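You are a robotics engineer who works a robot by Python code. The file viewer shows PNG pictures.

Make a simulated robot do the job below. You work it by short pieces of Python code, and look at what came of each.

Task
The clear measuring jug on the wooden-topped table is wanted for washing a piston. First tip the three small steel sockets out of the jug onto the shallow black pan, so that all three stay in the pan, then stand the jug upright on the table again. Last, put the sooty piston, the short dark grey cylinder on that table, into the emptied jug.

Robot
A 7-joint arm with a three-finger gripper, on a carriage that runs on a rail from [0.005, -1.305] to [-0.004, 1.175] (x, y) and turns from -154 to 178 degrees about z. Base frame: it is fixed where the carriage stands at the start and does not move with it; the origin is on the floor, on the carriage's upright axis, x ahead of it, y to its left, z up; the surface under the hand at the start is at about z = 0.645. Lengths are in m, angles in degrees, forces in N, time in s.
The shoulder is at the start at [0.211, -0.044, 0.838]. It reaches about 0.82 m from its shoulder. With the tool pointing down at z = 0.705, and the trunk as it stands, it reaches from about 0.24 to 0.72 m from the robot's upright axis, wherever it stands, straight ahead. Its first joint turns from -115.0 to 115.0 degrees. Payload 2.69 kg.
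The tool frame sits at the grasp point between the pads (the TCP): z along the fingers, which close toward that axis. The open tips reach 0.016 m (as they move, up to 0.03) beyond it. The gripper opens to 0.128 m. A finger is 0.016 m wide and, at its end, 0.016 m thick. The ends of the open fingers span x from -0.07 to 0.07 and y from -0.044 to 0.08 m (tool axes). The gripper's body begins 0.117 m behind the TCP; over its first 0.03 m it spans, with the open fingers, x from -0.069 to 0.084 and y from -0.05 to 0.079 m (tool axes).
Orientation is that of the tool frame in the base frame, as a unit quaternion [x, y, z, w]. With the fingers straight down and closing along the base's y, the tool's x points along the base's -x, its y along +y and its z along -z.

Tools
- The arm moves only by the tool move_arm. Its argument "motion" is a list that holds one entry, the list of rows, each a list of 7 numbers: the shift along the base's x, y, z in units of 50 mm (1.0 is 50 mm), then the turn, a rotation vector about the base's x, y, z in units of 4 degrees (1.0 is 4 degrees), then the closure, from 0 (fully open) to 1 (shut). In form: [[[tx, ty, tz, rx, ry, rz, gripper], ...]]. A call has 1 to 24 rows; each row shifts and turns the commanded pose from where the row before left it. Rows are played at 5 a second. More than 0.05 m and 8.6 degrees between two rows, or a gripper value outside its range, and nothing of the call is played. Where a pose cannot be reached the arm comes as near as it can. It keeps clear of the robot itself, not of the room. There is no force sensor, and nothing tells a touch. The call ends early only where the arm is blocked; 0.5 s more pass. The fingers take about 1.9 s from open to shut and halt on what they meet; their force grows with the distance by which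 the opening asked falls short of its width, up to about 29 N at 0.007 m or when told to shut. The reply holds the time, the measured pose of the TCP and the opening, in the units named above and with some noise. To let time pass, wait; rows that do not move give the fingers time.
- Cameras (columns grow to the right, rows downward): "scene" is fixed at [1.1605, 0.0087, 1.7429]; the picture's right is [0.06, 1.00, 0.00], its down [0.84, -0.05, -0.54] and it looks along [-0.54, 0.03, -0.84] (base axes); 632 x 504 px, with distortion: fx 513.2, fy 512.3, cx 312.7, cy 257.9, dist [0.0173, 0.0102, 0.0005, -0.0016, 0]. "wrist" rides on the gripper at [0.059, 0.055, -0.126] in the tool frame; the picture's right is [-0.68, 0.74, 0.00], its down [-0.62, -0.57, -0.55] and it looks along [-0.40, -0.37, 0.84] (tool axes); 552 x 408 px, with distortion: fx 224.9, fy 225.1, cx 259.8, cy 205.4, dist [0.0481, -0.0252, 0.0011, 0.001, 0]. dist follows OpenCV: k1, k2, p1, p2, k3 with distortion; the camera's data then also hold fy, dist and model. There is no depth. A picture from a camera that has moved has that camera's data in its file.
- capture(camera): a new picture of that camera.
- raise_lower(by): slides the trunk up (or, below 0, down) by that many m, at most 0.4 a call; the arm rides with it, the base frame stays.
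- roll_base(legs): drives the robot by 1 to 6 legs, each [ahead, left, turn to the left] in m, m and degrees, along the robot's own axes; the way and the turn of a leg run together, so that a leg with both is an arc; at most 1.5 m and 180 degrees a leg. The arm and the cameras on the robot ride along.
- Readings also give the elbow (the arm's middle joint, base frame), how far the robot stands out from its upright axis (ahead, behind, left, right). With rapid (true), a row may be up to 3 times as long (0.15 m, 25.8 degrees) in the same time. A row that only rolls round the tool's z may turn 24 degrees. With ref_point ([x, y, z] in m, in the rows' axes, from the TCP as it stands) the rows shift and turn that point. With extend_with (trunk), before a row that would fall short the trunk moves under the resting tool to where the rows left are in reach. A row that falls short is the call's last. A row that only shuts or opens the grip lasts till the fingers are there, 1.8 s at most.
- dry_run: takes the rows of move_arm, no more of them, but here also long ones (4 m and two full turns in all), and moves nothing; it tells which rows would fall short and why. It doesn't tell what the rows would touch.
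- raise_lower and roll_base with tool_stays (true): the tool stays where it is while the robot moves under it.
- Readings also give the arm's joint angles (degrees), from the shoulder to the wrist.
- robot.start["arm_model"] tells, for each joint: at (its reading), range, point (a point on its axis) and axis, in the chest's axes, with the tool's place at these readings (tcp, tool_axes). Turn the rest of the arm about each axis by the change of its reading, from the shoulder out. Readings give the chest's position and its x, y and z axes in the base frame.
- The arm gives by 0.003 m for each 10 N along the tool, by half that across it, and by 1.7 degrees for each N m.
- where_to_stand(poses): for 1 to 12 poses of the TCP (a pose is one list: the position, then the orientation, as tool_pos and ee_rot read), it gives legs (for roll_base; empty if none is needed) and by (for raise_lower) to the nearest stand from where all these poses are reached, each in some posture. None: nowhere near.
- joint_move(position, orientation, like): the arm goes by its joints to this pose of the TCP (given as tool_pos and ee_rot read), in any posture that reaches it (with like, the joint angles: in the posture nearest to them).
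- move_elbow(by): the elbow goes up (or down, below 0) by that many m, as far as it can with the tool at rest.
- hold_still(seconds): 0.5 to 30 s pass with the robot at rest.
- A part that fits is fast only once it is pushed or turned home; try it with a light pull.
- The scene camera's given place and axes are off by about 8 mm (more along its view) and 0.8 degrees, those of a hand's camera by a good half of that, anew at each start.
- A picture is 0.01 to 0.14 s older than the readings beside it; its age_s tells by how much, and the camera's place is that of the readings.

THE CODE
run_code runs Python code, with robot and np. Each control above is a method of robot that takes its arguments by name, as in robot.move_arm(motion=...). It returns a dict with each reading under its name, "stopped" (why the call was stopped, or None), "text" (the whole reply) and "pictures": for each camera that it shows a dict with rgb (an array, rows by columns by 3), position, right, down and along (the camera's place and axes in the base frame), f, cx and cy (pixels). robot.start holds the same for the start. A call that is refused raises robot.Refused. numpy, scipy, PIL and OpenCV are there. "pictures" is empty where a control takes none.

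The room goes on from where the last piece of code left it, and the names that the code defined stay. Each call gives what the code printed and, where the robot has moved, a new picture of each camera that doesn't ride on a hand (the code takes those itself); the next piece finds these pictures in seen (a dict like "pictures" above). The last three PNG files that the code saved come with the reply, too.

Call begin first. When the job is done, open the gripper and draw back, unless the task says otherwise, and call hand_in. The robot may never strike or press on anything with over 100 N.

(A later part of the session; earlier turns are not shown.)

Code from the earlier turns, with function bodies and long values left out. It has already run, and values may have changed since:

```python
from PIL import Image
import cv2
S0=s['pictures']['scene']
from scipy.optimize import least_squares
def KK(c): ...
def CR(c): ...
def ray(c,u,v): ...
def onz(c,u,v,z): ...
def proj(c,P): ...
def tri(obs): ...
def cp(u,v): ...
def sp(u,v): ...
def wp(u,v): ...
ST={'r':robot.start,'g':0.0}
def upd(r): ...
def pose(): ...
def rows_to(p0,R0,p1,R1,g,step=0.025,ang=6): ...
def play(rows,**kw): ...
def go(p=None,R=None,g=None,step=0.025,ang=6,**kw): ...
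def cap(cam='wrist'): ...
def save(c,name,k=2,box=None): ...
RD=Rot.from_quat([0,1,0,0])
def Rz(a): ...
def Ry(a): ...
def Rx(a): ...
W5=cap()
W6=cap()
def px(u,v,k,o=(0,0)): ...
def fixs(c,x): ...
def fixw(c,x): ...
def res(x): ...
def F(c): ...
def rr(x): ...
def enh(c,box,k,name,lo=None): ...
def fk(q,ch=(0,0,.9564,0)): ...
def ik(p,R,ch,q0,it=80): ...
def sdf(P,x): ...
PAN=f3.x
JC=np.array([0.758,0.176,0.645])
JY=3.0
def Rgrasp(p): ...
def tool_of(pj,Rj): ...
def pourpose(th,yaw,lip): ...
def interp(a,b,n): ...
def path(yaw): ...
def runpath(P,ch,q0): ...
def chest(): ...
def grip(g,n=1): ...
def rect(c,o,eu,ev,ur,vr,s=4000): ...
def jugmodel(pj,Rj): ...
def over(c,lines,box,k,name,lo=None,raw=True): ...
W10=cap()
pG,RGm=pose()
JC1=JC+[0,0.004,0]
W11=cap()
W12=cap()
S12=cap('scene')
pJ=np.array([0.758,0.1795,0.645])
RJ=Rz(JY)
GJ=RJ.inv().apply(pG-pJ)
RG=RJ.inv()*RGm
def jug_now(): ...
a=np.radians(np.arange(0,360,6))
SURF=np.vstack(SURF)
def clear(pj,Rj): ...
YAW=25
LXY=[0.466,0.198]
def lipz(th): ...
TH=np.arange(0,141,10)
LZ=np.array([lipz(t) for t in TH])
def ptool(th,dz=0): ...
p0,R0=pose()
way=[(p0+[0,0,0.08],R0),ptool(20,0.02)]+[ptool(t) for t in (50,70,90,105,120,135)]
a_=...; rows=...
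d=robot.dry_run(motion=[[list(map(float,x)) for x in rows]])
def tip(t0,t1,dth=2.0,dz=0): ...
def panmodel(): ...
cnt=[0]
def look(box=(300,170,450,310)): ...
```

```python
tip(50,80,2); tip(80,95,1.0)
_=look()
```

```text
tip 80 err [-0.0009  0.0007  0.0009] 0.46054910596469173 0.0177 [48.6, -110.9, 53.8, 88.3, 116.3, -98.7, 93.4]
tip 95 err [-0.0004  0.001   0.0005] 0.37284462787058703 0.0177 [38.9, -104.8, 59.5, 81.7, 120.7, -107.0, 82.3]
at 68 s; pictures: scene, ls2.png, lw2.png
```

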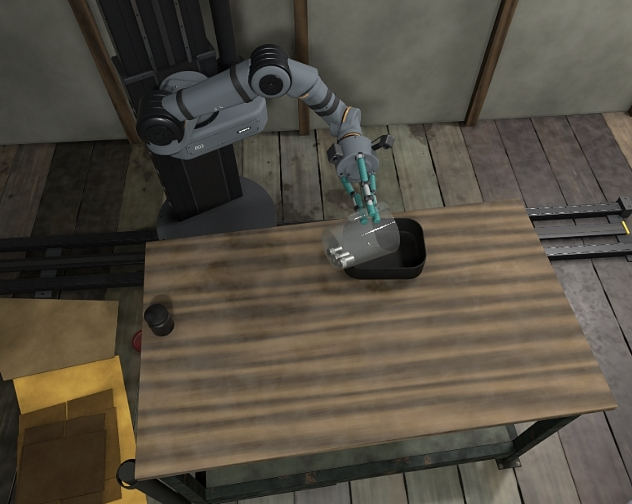

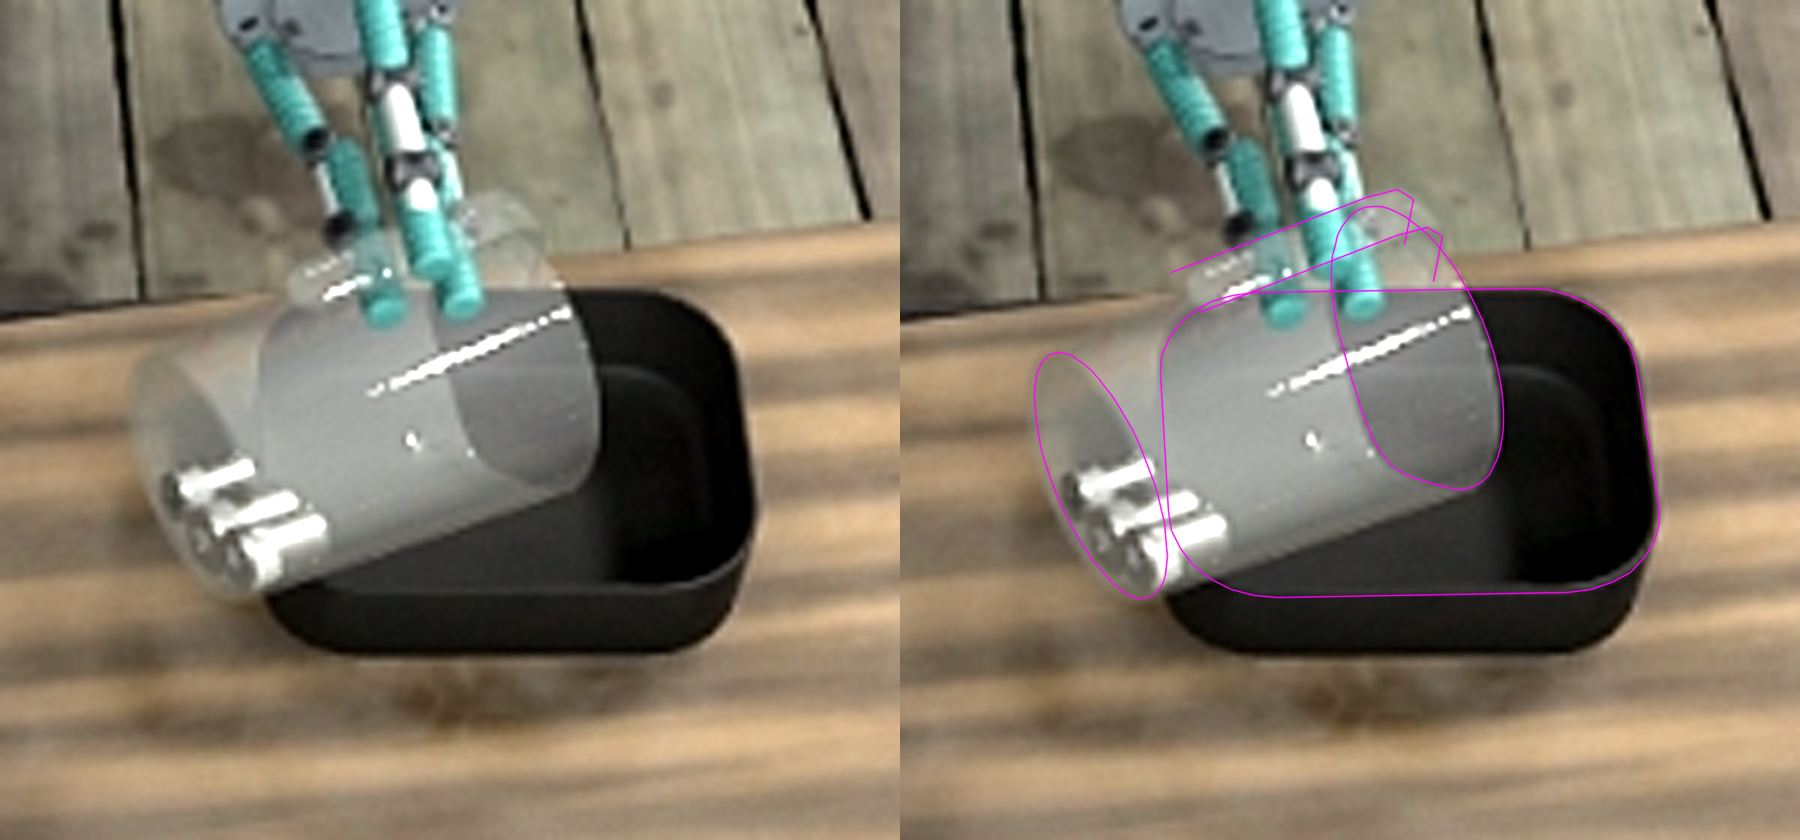

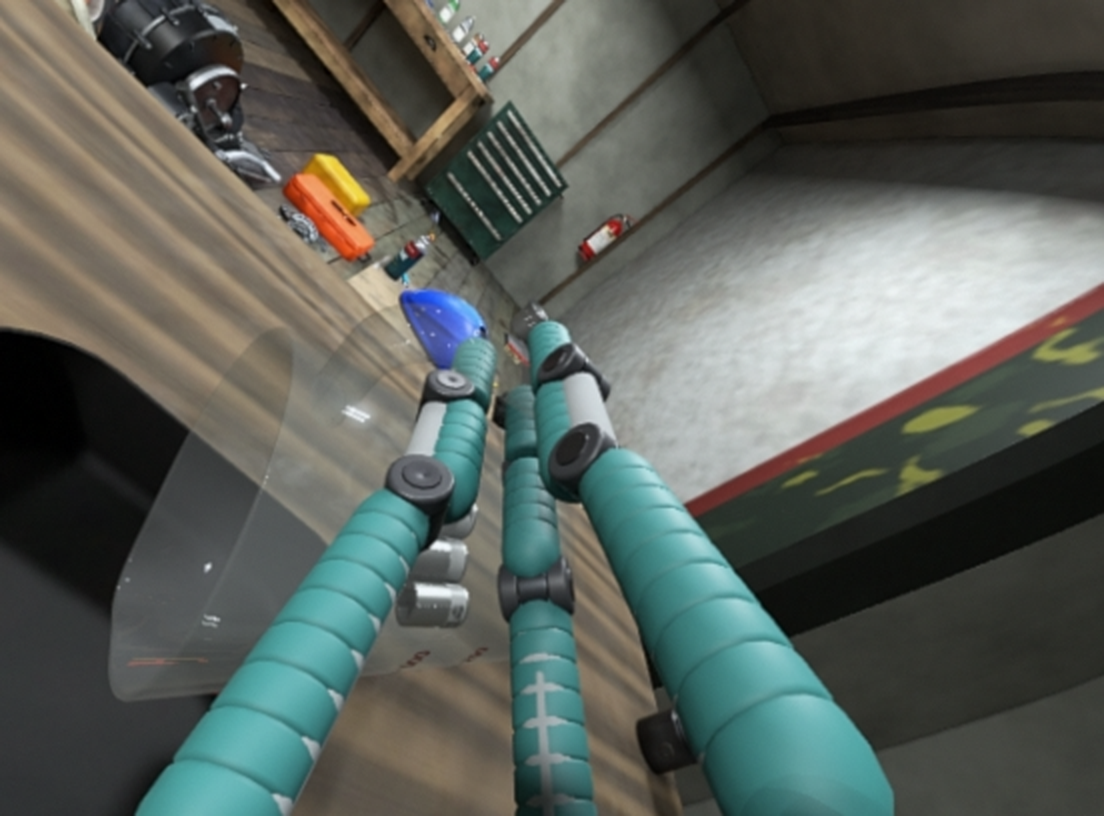

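```python
tip(95,107,0.5)
_=look()
```

```text
tip 107 err [ 0.0013 -0.0007 -0.0003] 0.14071970228518874 0.0177 [31.5, -99.4, 63.5, 77.5, 121.8, -112.6, 73.7]
at 73 s; pictures: scene, ls3.png, lw3.png
```

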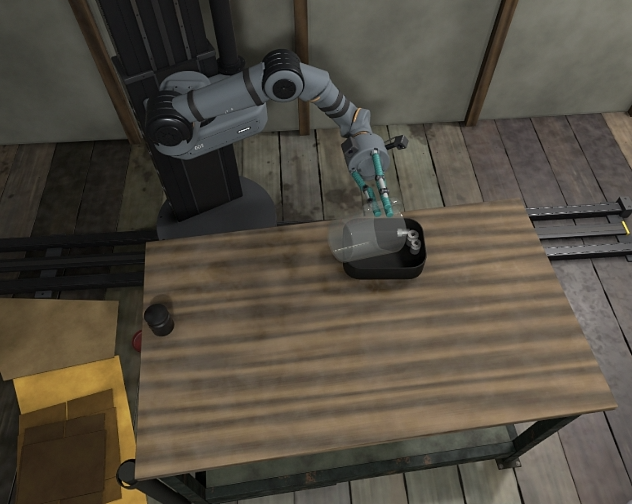

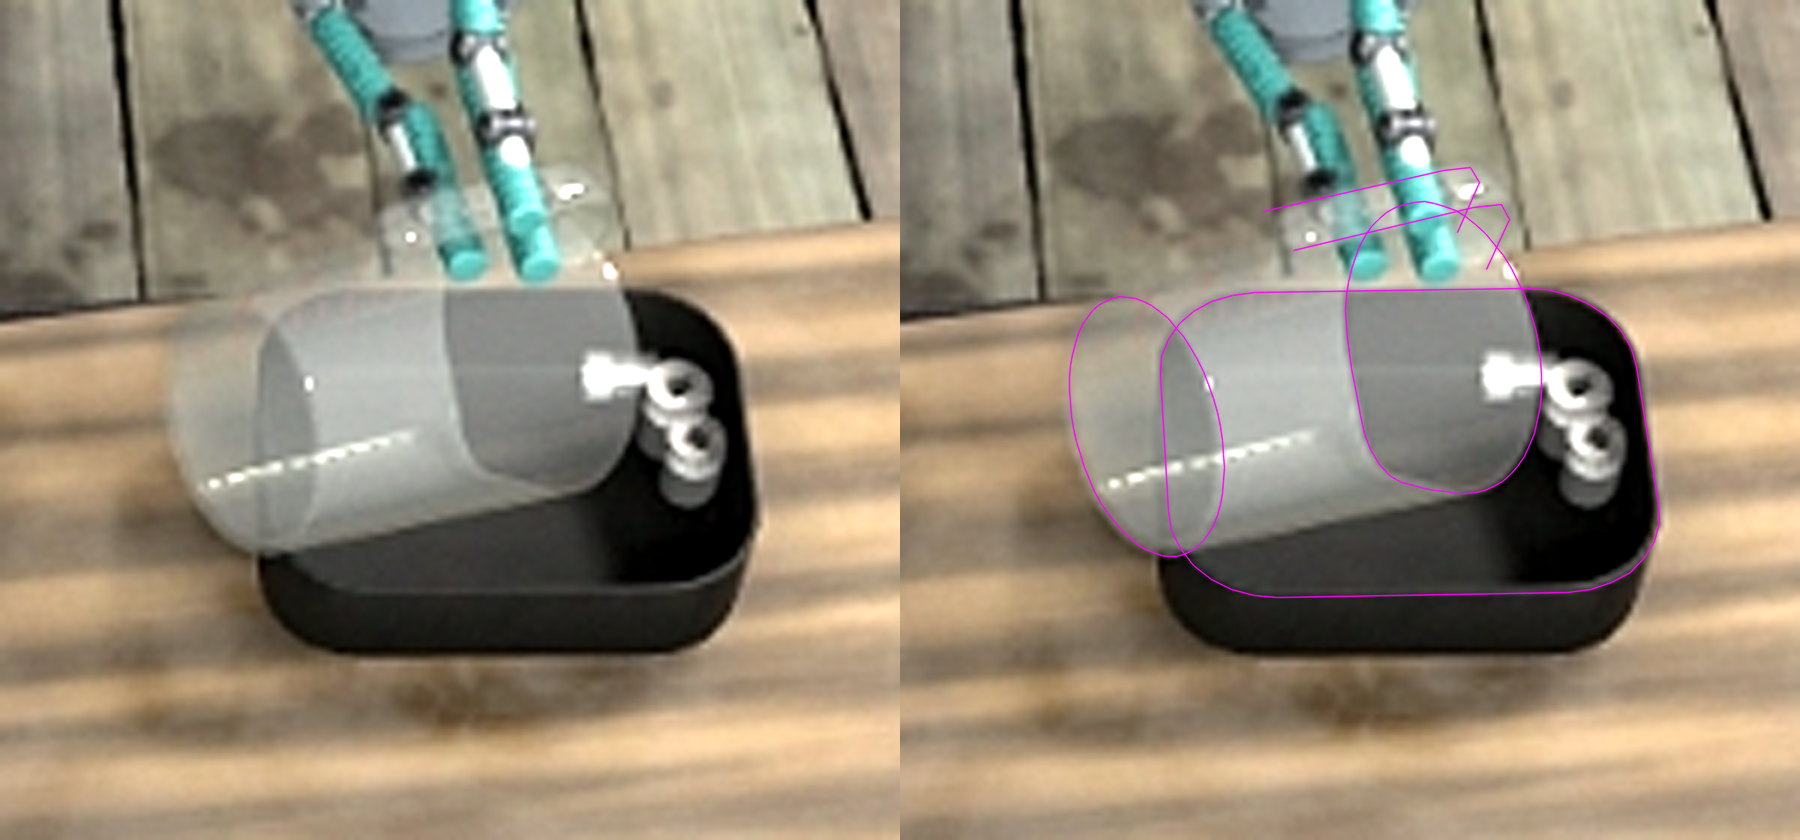

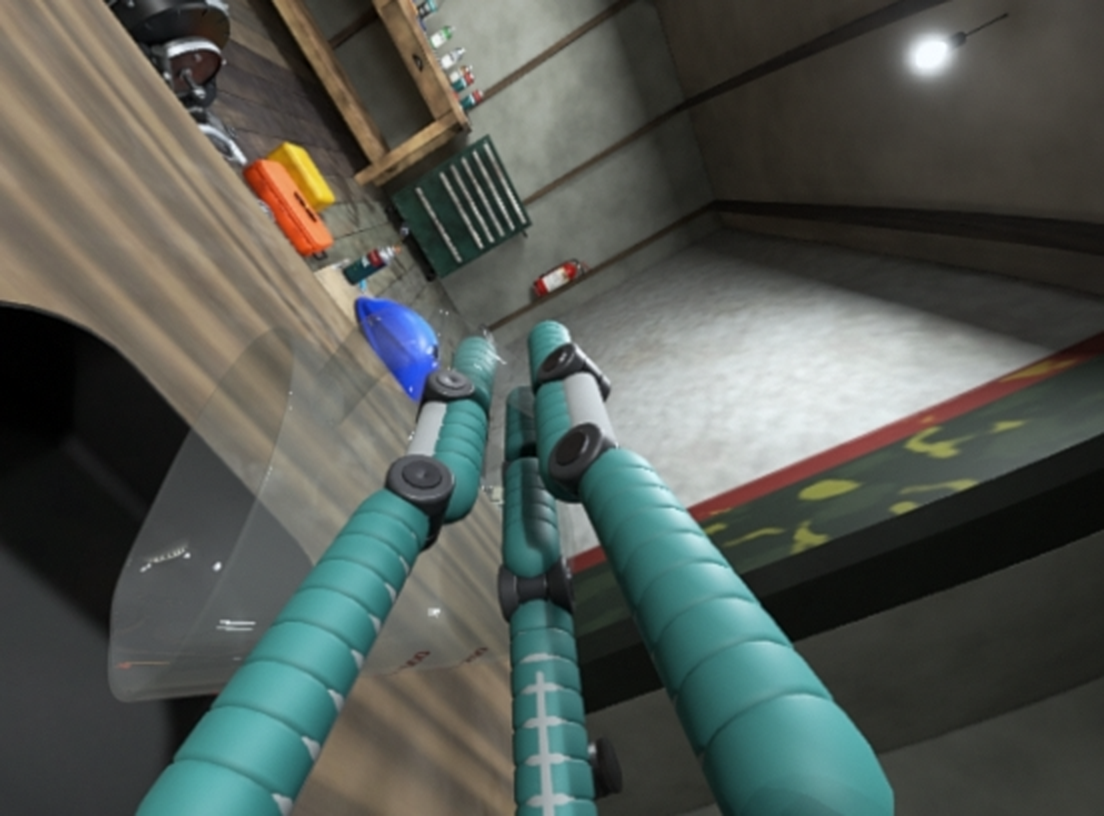

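```python
go(*ptool(107,0.03),step=0.01)
tip(107,20,4,0.03)
for x in (0.70,0.716,0.73,0.745):
    for cz in (.95,1.0,1.05):
        print(x,cz,[ (lambda q:None if q is None else np.round(q[3]))(ik(np.array([x,.176,z]),RD,(0,.176,cz,0),[5,-20,50,40,-30,100,0],200)) for z in (.71,.80,.88)])
_=look()
```

```text
at [0.4637 0.1865 0.8935] err [-0.0005 -0.0005  0.0003] 0.3 w 0.0177 q [31.7, -99.8, 59.2, 78.7, 121.7, -112.3, 70.4]
tip 20 err [-0.0014  0.001  -0.002 ] 0.6329233934574059 0.0177 [74.3, -119.3, 34.3, 106.3, 87.9, -59.8, 136.7]
0.7 0.95 [np.float64(53.0), np.float64(46.0), None]
0.7 1.0 [np.float64(53.0), np.float64(51.0), np.float64(41.0)]
0.7 1.05 [np.float64(51.0), np.float64(53.0), np.float64(48.0)]
0.716 0.95 [np.float64(45.0), np.float64(35.0), None]
0.716 1.0 [np.float64(45.0), np.float64(42.0), np.float64(23.0)]
0.716 1.05 [np.float64(43.0), np.float64(45.0), np.float64(38.0)]
0.73 0.95 [np.float64(35.0), None, None]
0.73 1.0 [np.float64(36.0), np.float64(30.0), None]
0.73 1.05 [np.float64(32.0), np.float64(35.0), np.float64(20.0)]
0.745 0.95 [None, None, None]
0.745 1.0 [None, None, None]
0.745 1.05 [None, None, None]
at 79 s; pictures: scene, ls4.png, lw4.png
```

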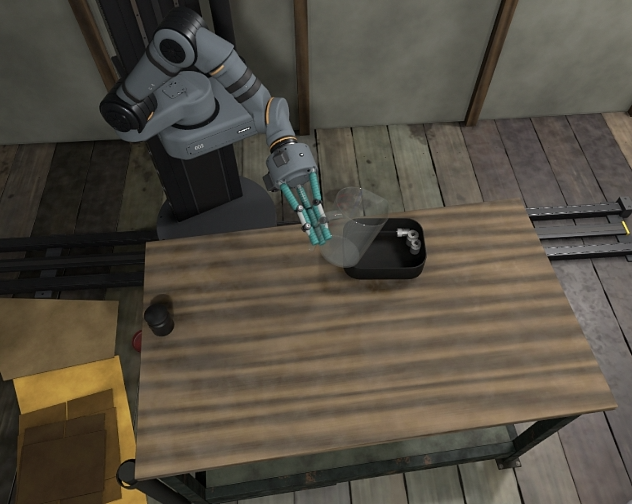

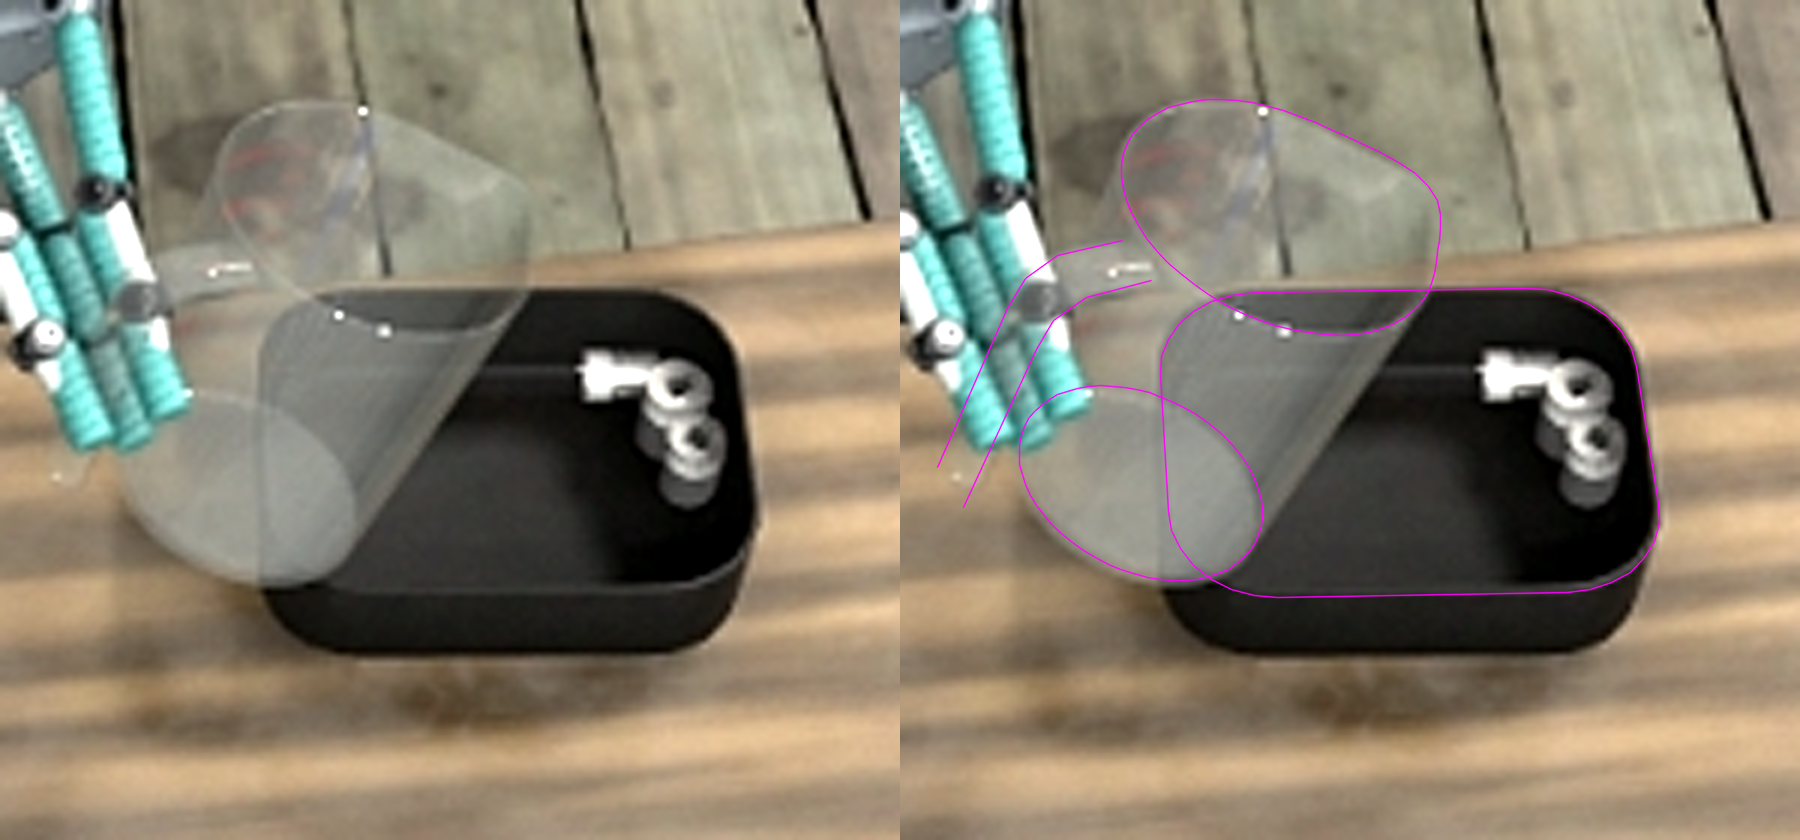

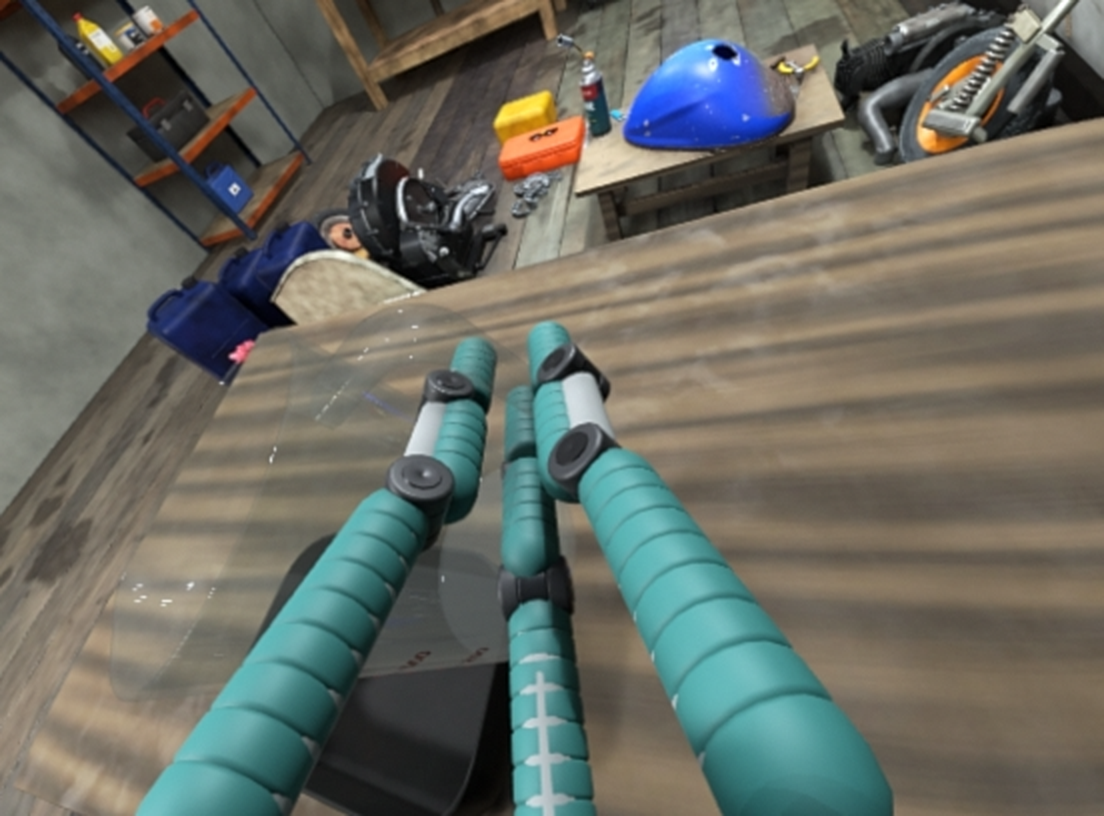

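```python
JN=np.array([0.716,0.176,0.645]); pT,RT=tool_of(JN,RJ); print(pT)
go(pT+[0,0,0.10],RT,step=0.02,ang=3); go(pT+[0,0,0.015],RT,step=0.012); go(pT+[0,0,0.002],RT,step=0.003); go(pT+[0,0,-0.0005],RT,step=0.001)
_=look((310,270,450,390))
```

```text
[0.7145 0.0848 0.7302]
at [0.715  0.0849 0.833 ] err [0.0005 0.0001 0.0028] 0.23 w 0.0177 q [49.9, -82.3, 57.4, 65.7, 104.2, -57.3, 134.2]
at [0.7164 0.0832 0.7436] err [ 0.0019 -0.0016 -0.0016] 0.63 w 0.0177 q [51.3, -83.8, 70.1, 61.6, 97.1, -59.1, 146.7]
at [0.7121 0.086  0.7327] err [-0.0024  0.0012  0.0005] 0.44 w 0.0177 q [51.0, -83.7, 71.1, 61.7, 96.7, -58.6, 147.0]
at [0.7152 0.0848 0.7304] err [0.0007 0.     0.0007] 0.62 w 0.0177 q [51.5, -84.0, 71.8, 61.1, 95.7, -58.3, 148.1]
at 86 s; pictures: scene, ls5.png, lw5.png
```

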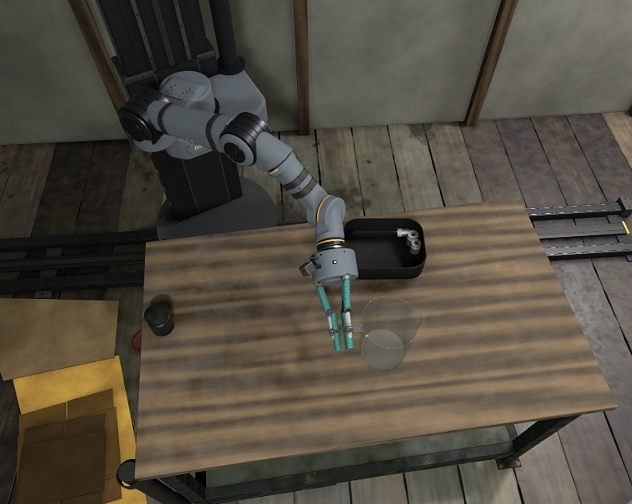

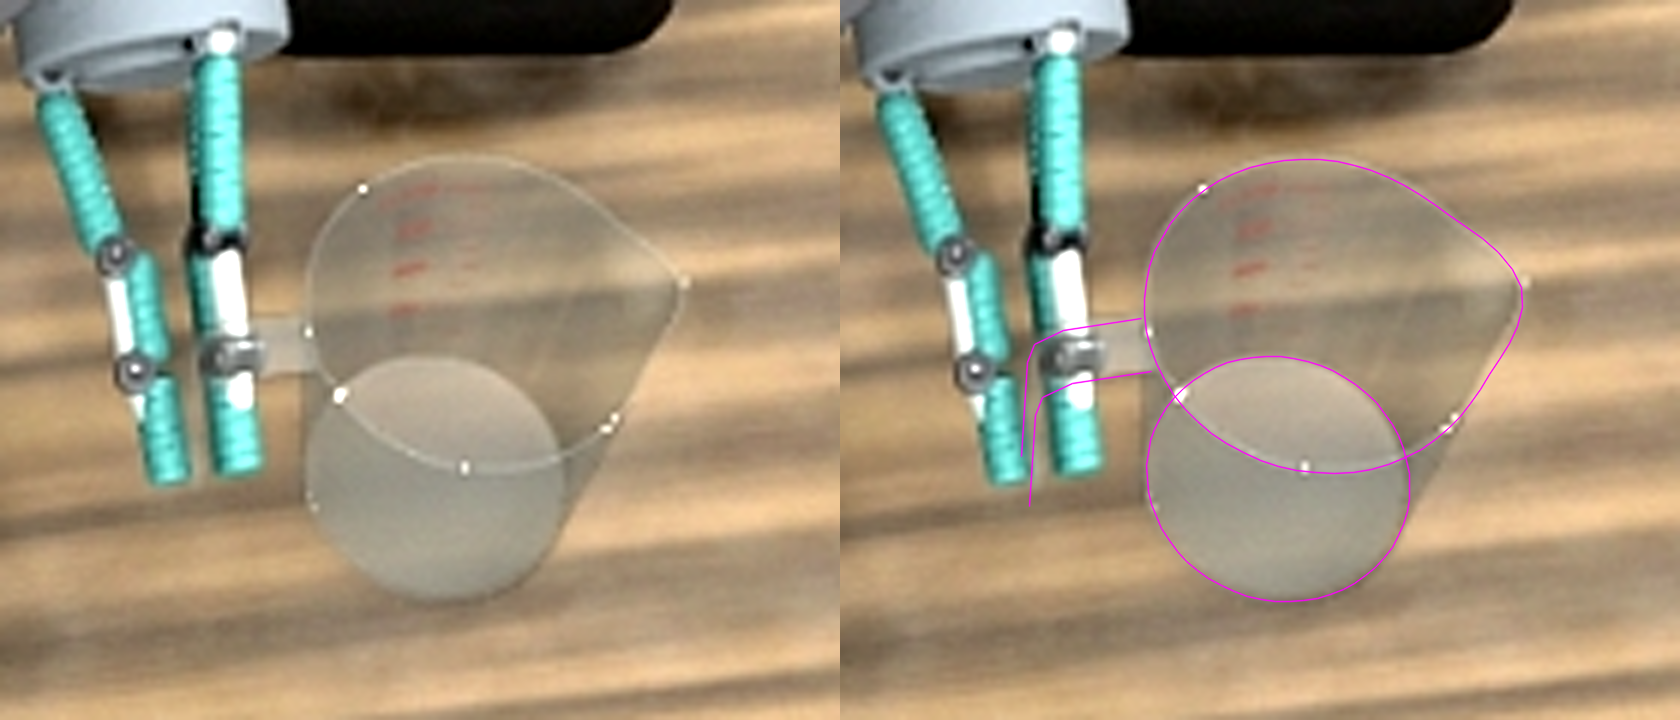

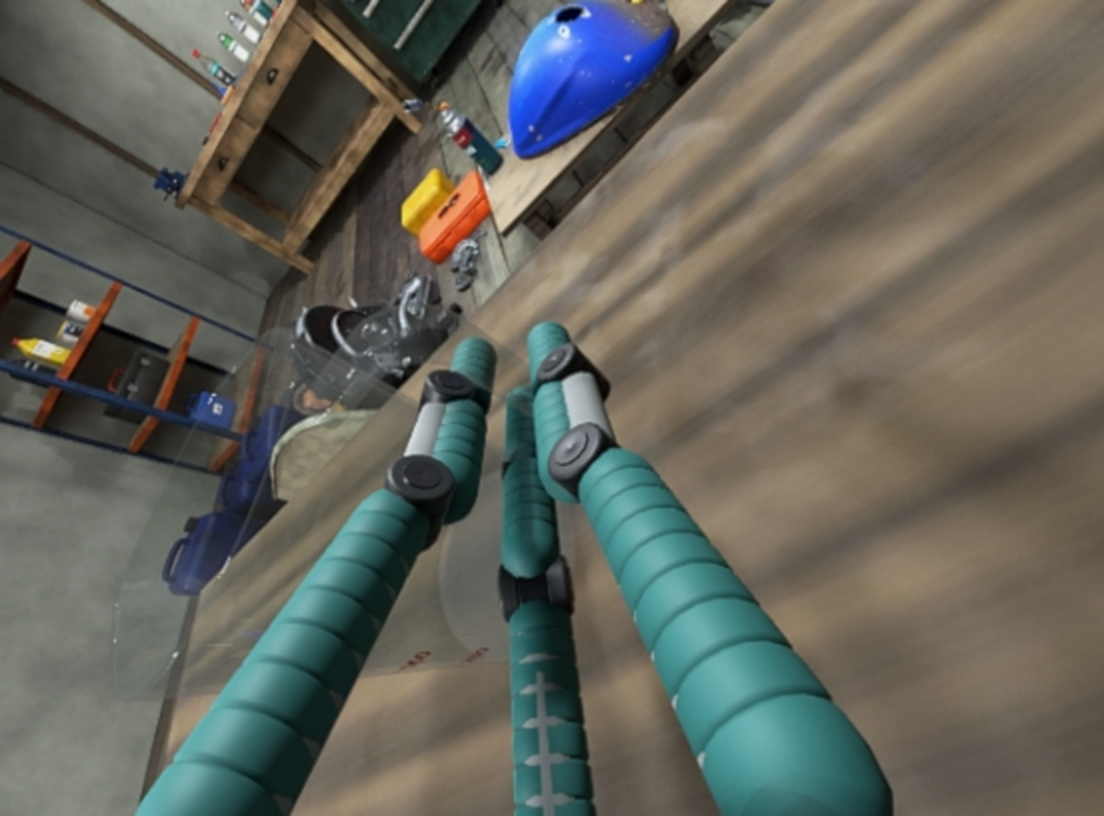

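```python
def rel(d,n=1,g=None):
    if g is not None: ST['g']=g
    r=play([[*(np.array(d)/n/0.05),0,0,0,ST['g']]]*n); print('at',r['tool_pos'],r['gripper_width']); return r
rel([0,0,-0.001],2)
for g in (0.88,0.82,0.73): print(grip(g,2))
rel([0,-0.002,0],1)
zt=RT.apply([0,0,1]); rel(-0.04*zt,8); Sx=cap('scene'); rel(-0.03*zt+[0,0,0.03],4)
rel([0,-0.04,0.12],8)
S13=cap('scene'); over(S13,jugmodel(JN,RJ),(310,270,450,390),6,'b5.png')
```

```text
at [0.7156, 0.0848, 0.7303] 0.0177
0.0177
0.0231
0.034
at [0.7156, 0.0816, 0.728] 0.034
at [0.6775, 0.0813, 0.7416] 0.034
at [0.648, 0.0768, 0.7829] 0.034
at [0.6507, 0.0394, 0.9026] 0.034
at 94 s; pictures: scene, b5.png
```

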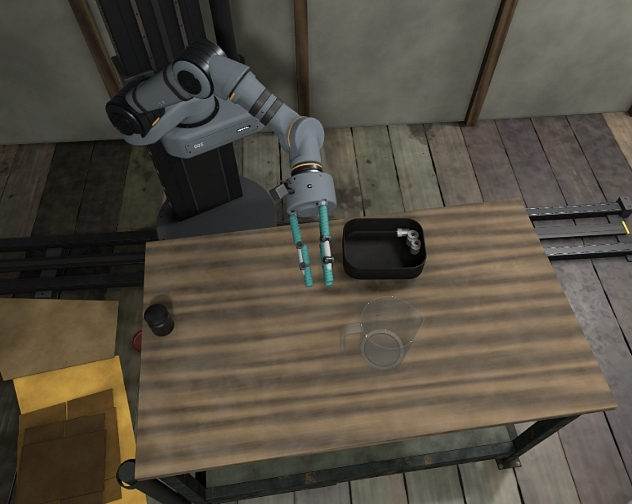

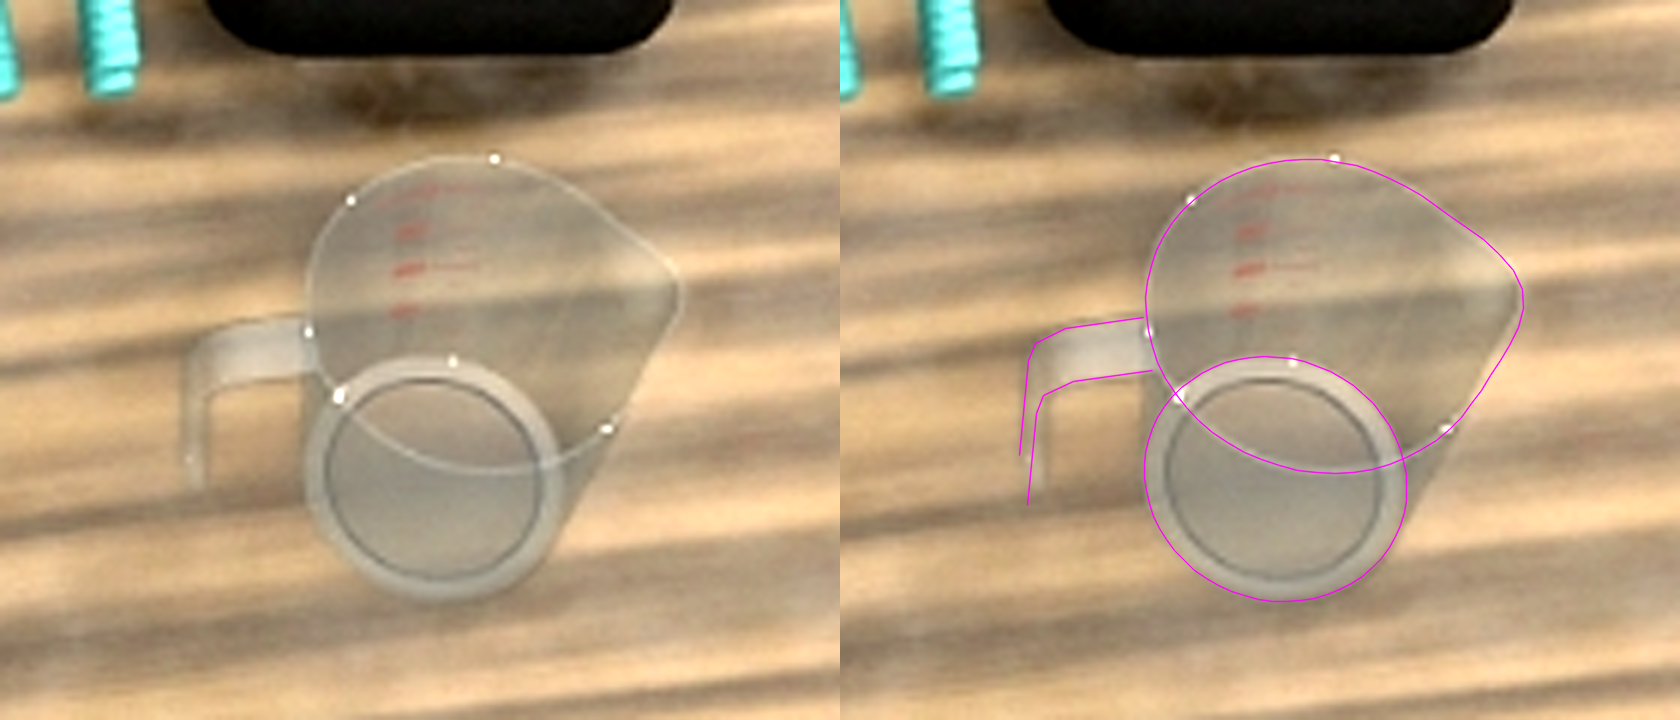

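```python
top=[(W6,sp(584,603)),(W6,sp(660,665)),(W6,sp(718,615)),(W6,sp(610,648)),(W6,sp(700,650)),(W6,sp(645,551)),(W5,sp(663,660)),(W5,sp(725,716)),(W5,sp(790,668)),(W5,sp(683,702)),(W5,sp(770,700)),(W5,sp(728,615)),(S0,sp(433,945)),(S0,sp(468,911)),(S0,sp(503,938))]
bot=[(W6,sp(668,484)),(W6,sp(728,530)),(W6,sp(630,500)),(W6,sp(710,500)),(W5,sp(735,543)),(W5,sp(788,582)),(W5,sp(695,558)),(S0,sp(487,1008)),(S0,sp(522,975)),(S0,sp(510,1000))]
def pr_(x):
    A=np.array([onz(F(c),*uv,x[3]) for c,uv in top]); B=np.array([onz(F(c),*uv,.645) for c,uv in bot])
    return np.r_[np.hypot(A[:,0]-x[0],A[:,1]-x[1])-x[2],np.hypot(B[:,0]-x[0],B[:,1]-x[1])-x[4]]
f4=least_squares(pr_,[.62,-.33,.027,.707,.027]); print(f4.x,f4.fun); PI=f4.x
rel([-0.02,-0.08,0.05],5)
Rp=Rz(20)*RD; pp=np.array([0.60,-0.25,0.92])
q=ik(pp,Rp,chest(),[50,-35,35,60,-28,90,-50]); print(q)
try:
    r=upd(robot.joint_move(position=list(pp),orientation=list(Rp.as_quat()),like=list(q))); print(r['text'])
except robot.Refused as e: print('refused',e)
```

```text
[ 0.6222 -0.3272  0.0258  0.7092  0.0252] [-0.0001  0.0008 -0.0005  0.     -0.0001 -0.0002  0.0005 -0.0001  0.0001
  0.0006 -0.0016  0.0006  0.0002  0.0001 -0.0003 -0.0002  0.0004 -0.0004
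 -0.0001 -0.0004  0.0004  0.0001  0.0001 -0.0008  0.0008]
at [0.6295, -0.0411, 0.953] 0.034
[ 42.6666 -26.9696  29.6196  54.1815 -40.0528 118.5145 -50.5485]
t: 100.2
tool_pos: [0.6, -0.2505, 0.9195]
ee_rot: [-0.173, 0.985, -0.001, 0.003]
gripper_width: 0.034
joint angles: [44.8, -29.9, 30.1, 53.5, -40.0, 118.5, -49.8]
elbow: [0.3752, -0.2914, 1.1399]
trunk travel left (down, up): [-0.524, 0.466]
robot x, y, heading: [0.0064, -0.2924, 25.2]
stands out: [0.82, 0.626, 1.574, 1.157]
chest position: [0.0016, -0.2946, 0.9066]
chest axes: [[0.9048, 0.4258, 0.0001], [-0.4258, 0.9048, 0.0], [0.0, -0.0001, 1.0]]
at 100 s; pictures: scene
```

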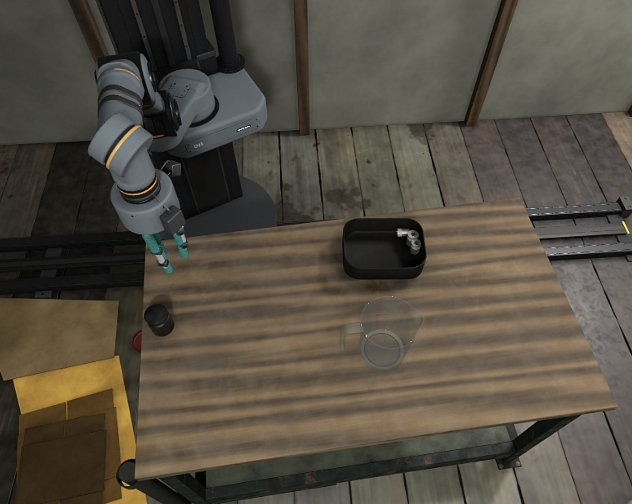

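```python
r=upd(robot.roll_base(legs=[[0,0,-25.2]],tool_stays=True)); print(r['text'])
r=upd(robot.raise_lower(by=0.06))
print(grip(0.3,1))
Rp=Rz(0)*RD
go([PI[0],PI[1],0.85],Rp); go([PI[0],PI[1],0.765],Rp,step=0.012)
def cyl(c,r,z0,z1):
    a=np.radians(np.arange(0,361,8)); return [np.c_[c[0]+r*np.cos(a),c[1]+r*np.sin(a),0*a+z] for z in (z0,z1)]
W14=cap(); over(W14,cyl(PI,PI[2],.645,PI[3]),(130,70,400,320),3,'a6.png')
```

```text
t: 104.2
tool_pos: [0.5983, -0.2469, 0.9209]
ee_rot: [-0.178, 0.984, 0.0, 0.002]
gripper_width: 0.034
joint angles: [22.1, -36.8, 31.2, 51.5, -40.8, 119.9, -46.3]
elbow: [0.3803, -0.3054, 1.1367]
trunk travel left (down, up): [-0.525, 0.465]
robot x, y, heading: [0.0005, -0.2946, 0.2]
stands out: [0.662, 0.218, 1.68, 1.22]
chest position: [0.0016, -0.2945, 0.9066]
chest axes: [[1.0, 0.0057, 0.0001], [-0.0057, 1.0, 0.0], [-0.0001, 0.0, 1.0]]
0.0891
at [ 0.6226 -0.3276  0.85  ] err [ 0.0004 -0.0004  0.    ] 0.11 w 0.0891 q [38.9, -47.0, 39.7, 67.3, -25.3, 86.7, -17.1]
at [ 0.6215 -0.3265  0.7663] err [-0.0007  0.0007  0.0013] 0.36 w 0.0891 q [46.5, -56.4, 48.8, 71.1, -19.7, 70.7, -9.0]
at 110 s; pictures: scene, a6.png
```

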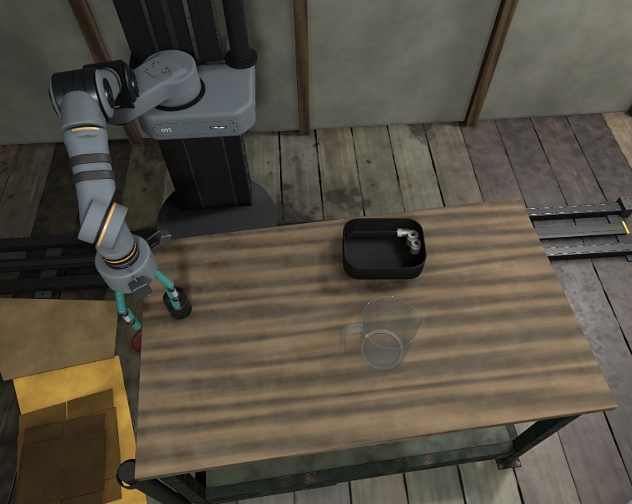

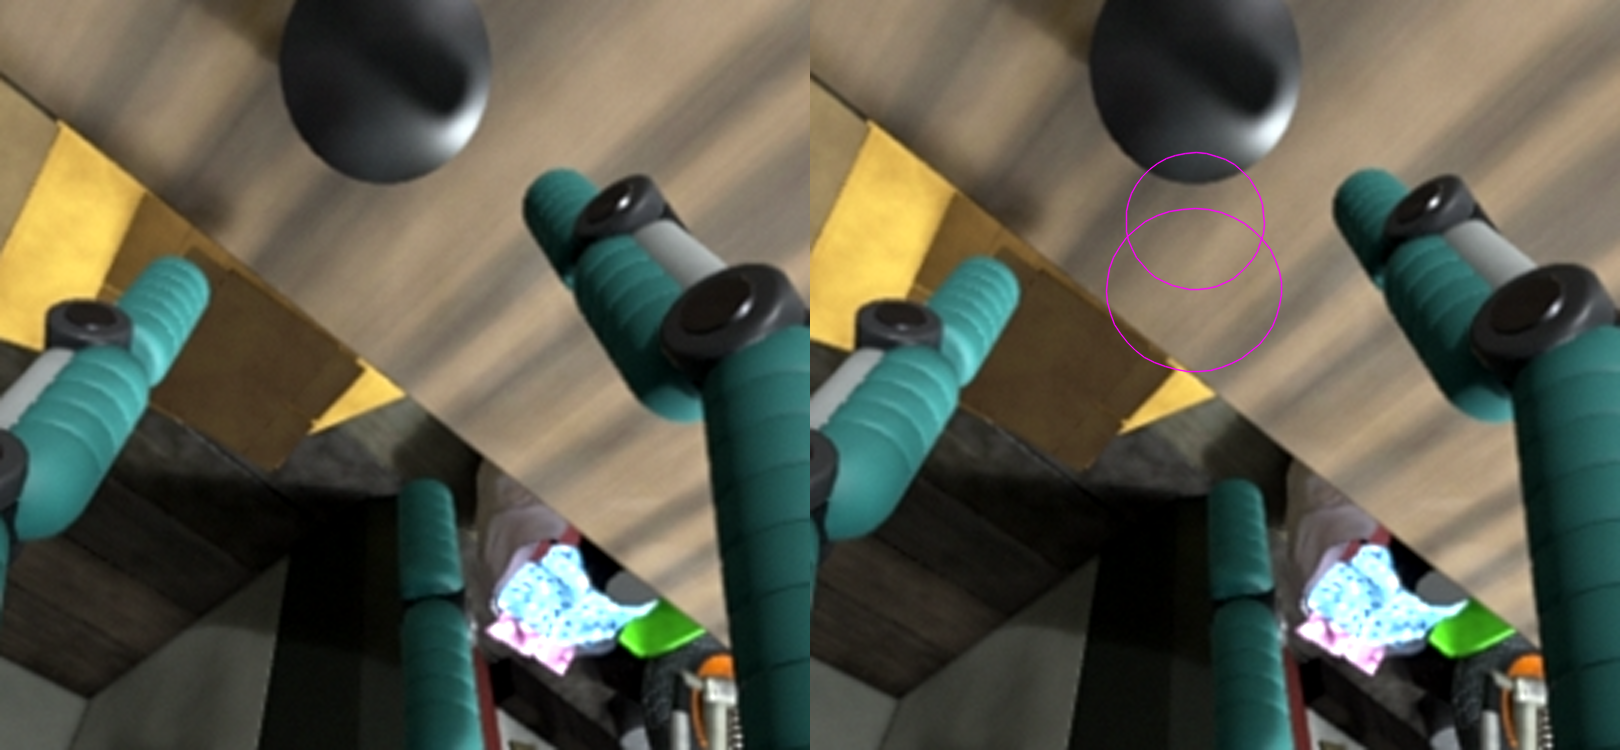

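```python
rel([0,0,0.06],5)
Wa=cap(); Sa=cap('scene'); upd(robot.hold_still(seconds=2)); Wb=cap(); Sb=cap('scene')
Image.fromarray(np.hstack([cv2.resize(c['rgb'][50:260,150:370],None,fx=4,fy=4,interpolation=cv2.INTER_CUBIC) for c in (Wa,Wb)])).save('a7.png')
Image.fromarray(np.hstack([cv2.resize(c['rgb'][260:360,120:220],None,fx=6,fy=6,interpolation=cv2.INTER_CUBIC) for c in (S13,Sa,Sb)])).save('b7.png')
```

```text
at [0.6214, -0.3271, 0.8264] 0.0891
at 114 s; pictures: scene, a7.png, b7.png
```

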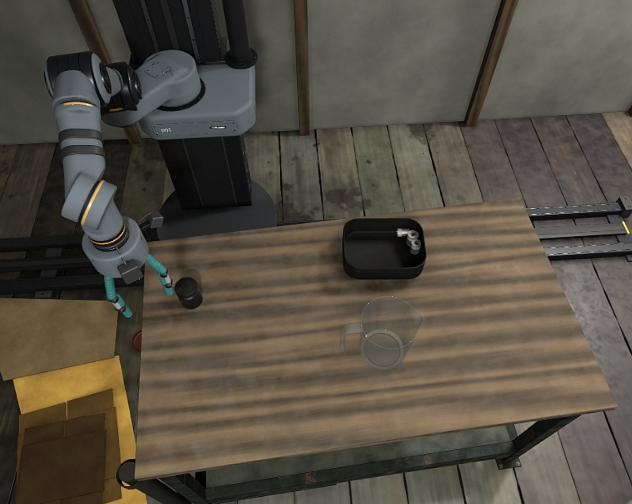

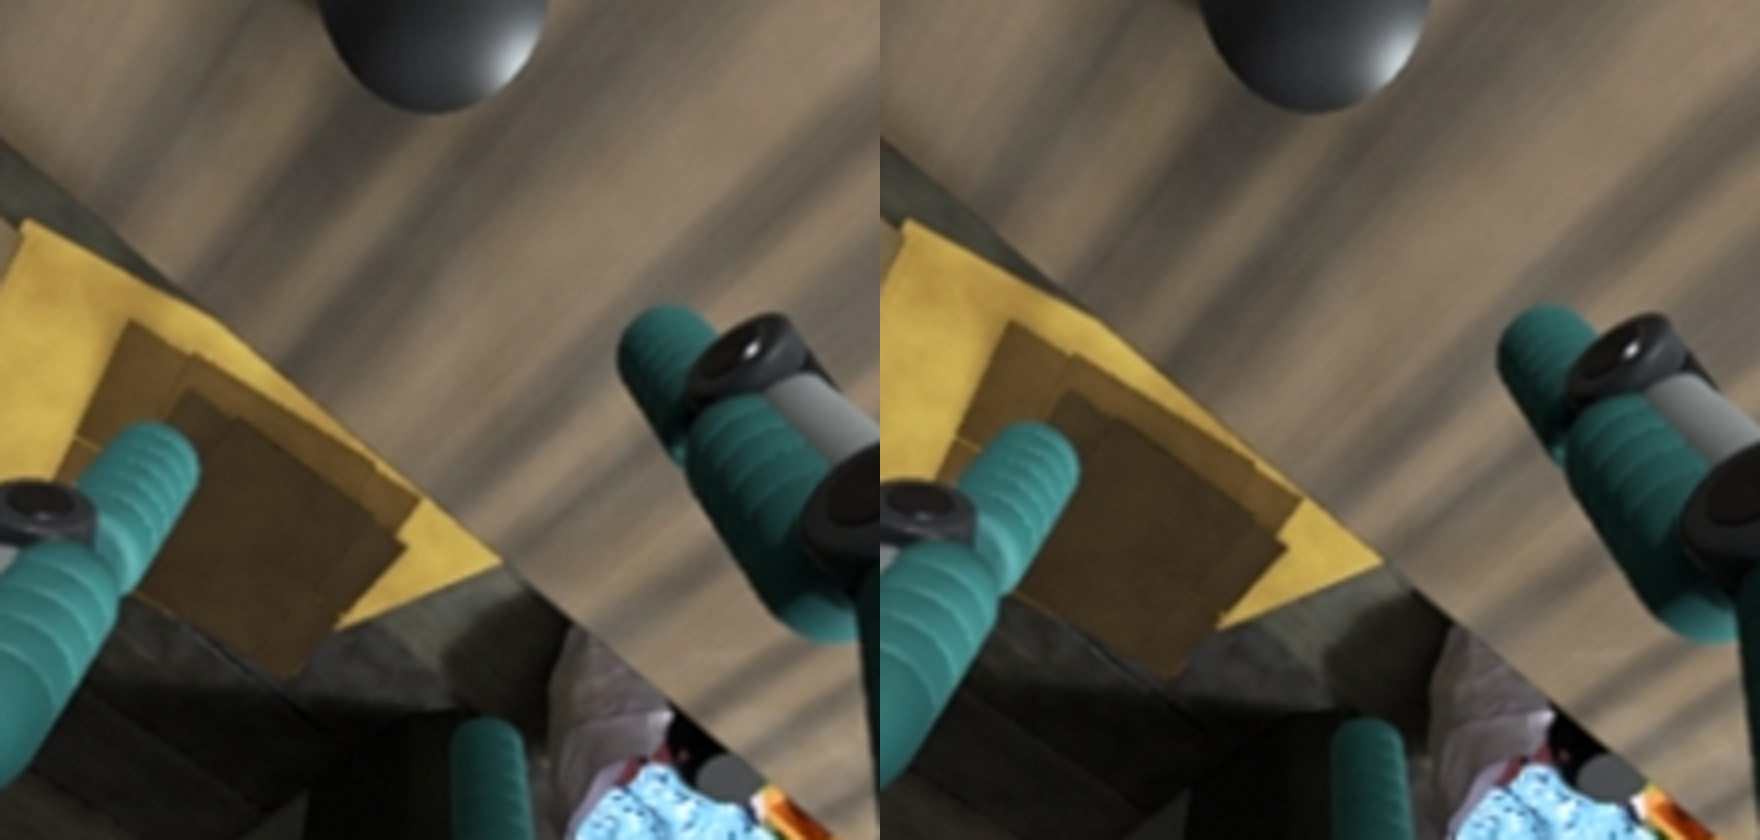

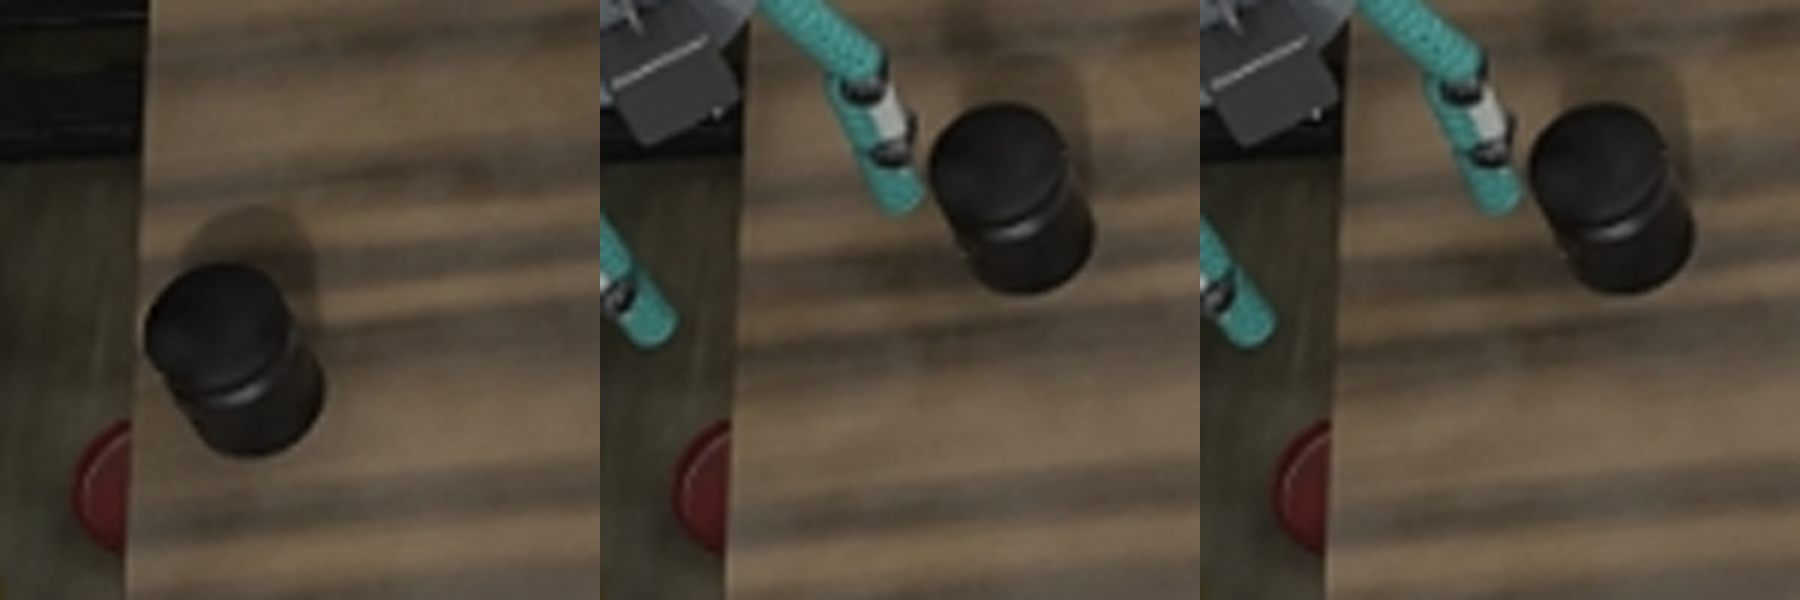

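```python
ref=onz(F(S13),*px(217,321,6,(120,260)),PI[3]); new=onz(F(Sb),*px(397,160,6,(120,260)),PI[3]); print(ref,new)
PN=PI[:2]+(new-ref)[:2]; print(PN)
go([PN[0],PN[1],0.82],Rp); go([PN[0],PN[1],0.765],Rp,step=0.012)
upd(robot.hold_still(seconds=1.5))
W15=cap(); over(W15,cyl(PN,PI[2],.645,PI[3]),(130,70,400,320),3,'a8.png')
```

```text
[ 0.6213 -0.3275  0.7092] [ 0.5564 -0.2655  0.7092]
[ 0.5572 -0.2652]
at [ 0.5585 -0.2664  0.8189] err [ 0.0013 -0.0012 -0.0011] 0.26 w 0.0891 q [47.6, -67.4, 35.4, 84.1, -19.7, 71.0, 0.4]
at [ 0.5559 -0.2637  0.7637] err [-0.0013  0.0015 -0.0013] 0.26 w 0.0891 q [49.6, -70.0, 41.4, 87.2, -16.0, 60.2, 4.2]
at 118 s; pictures: scene, a8.png
```

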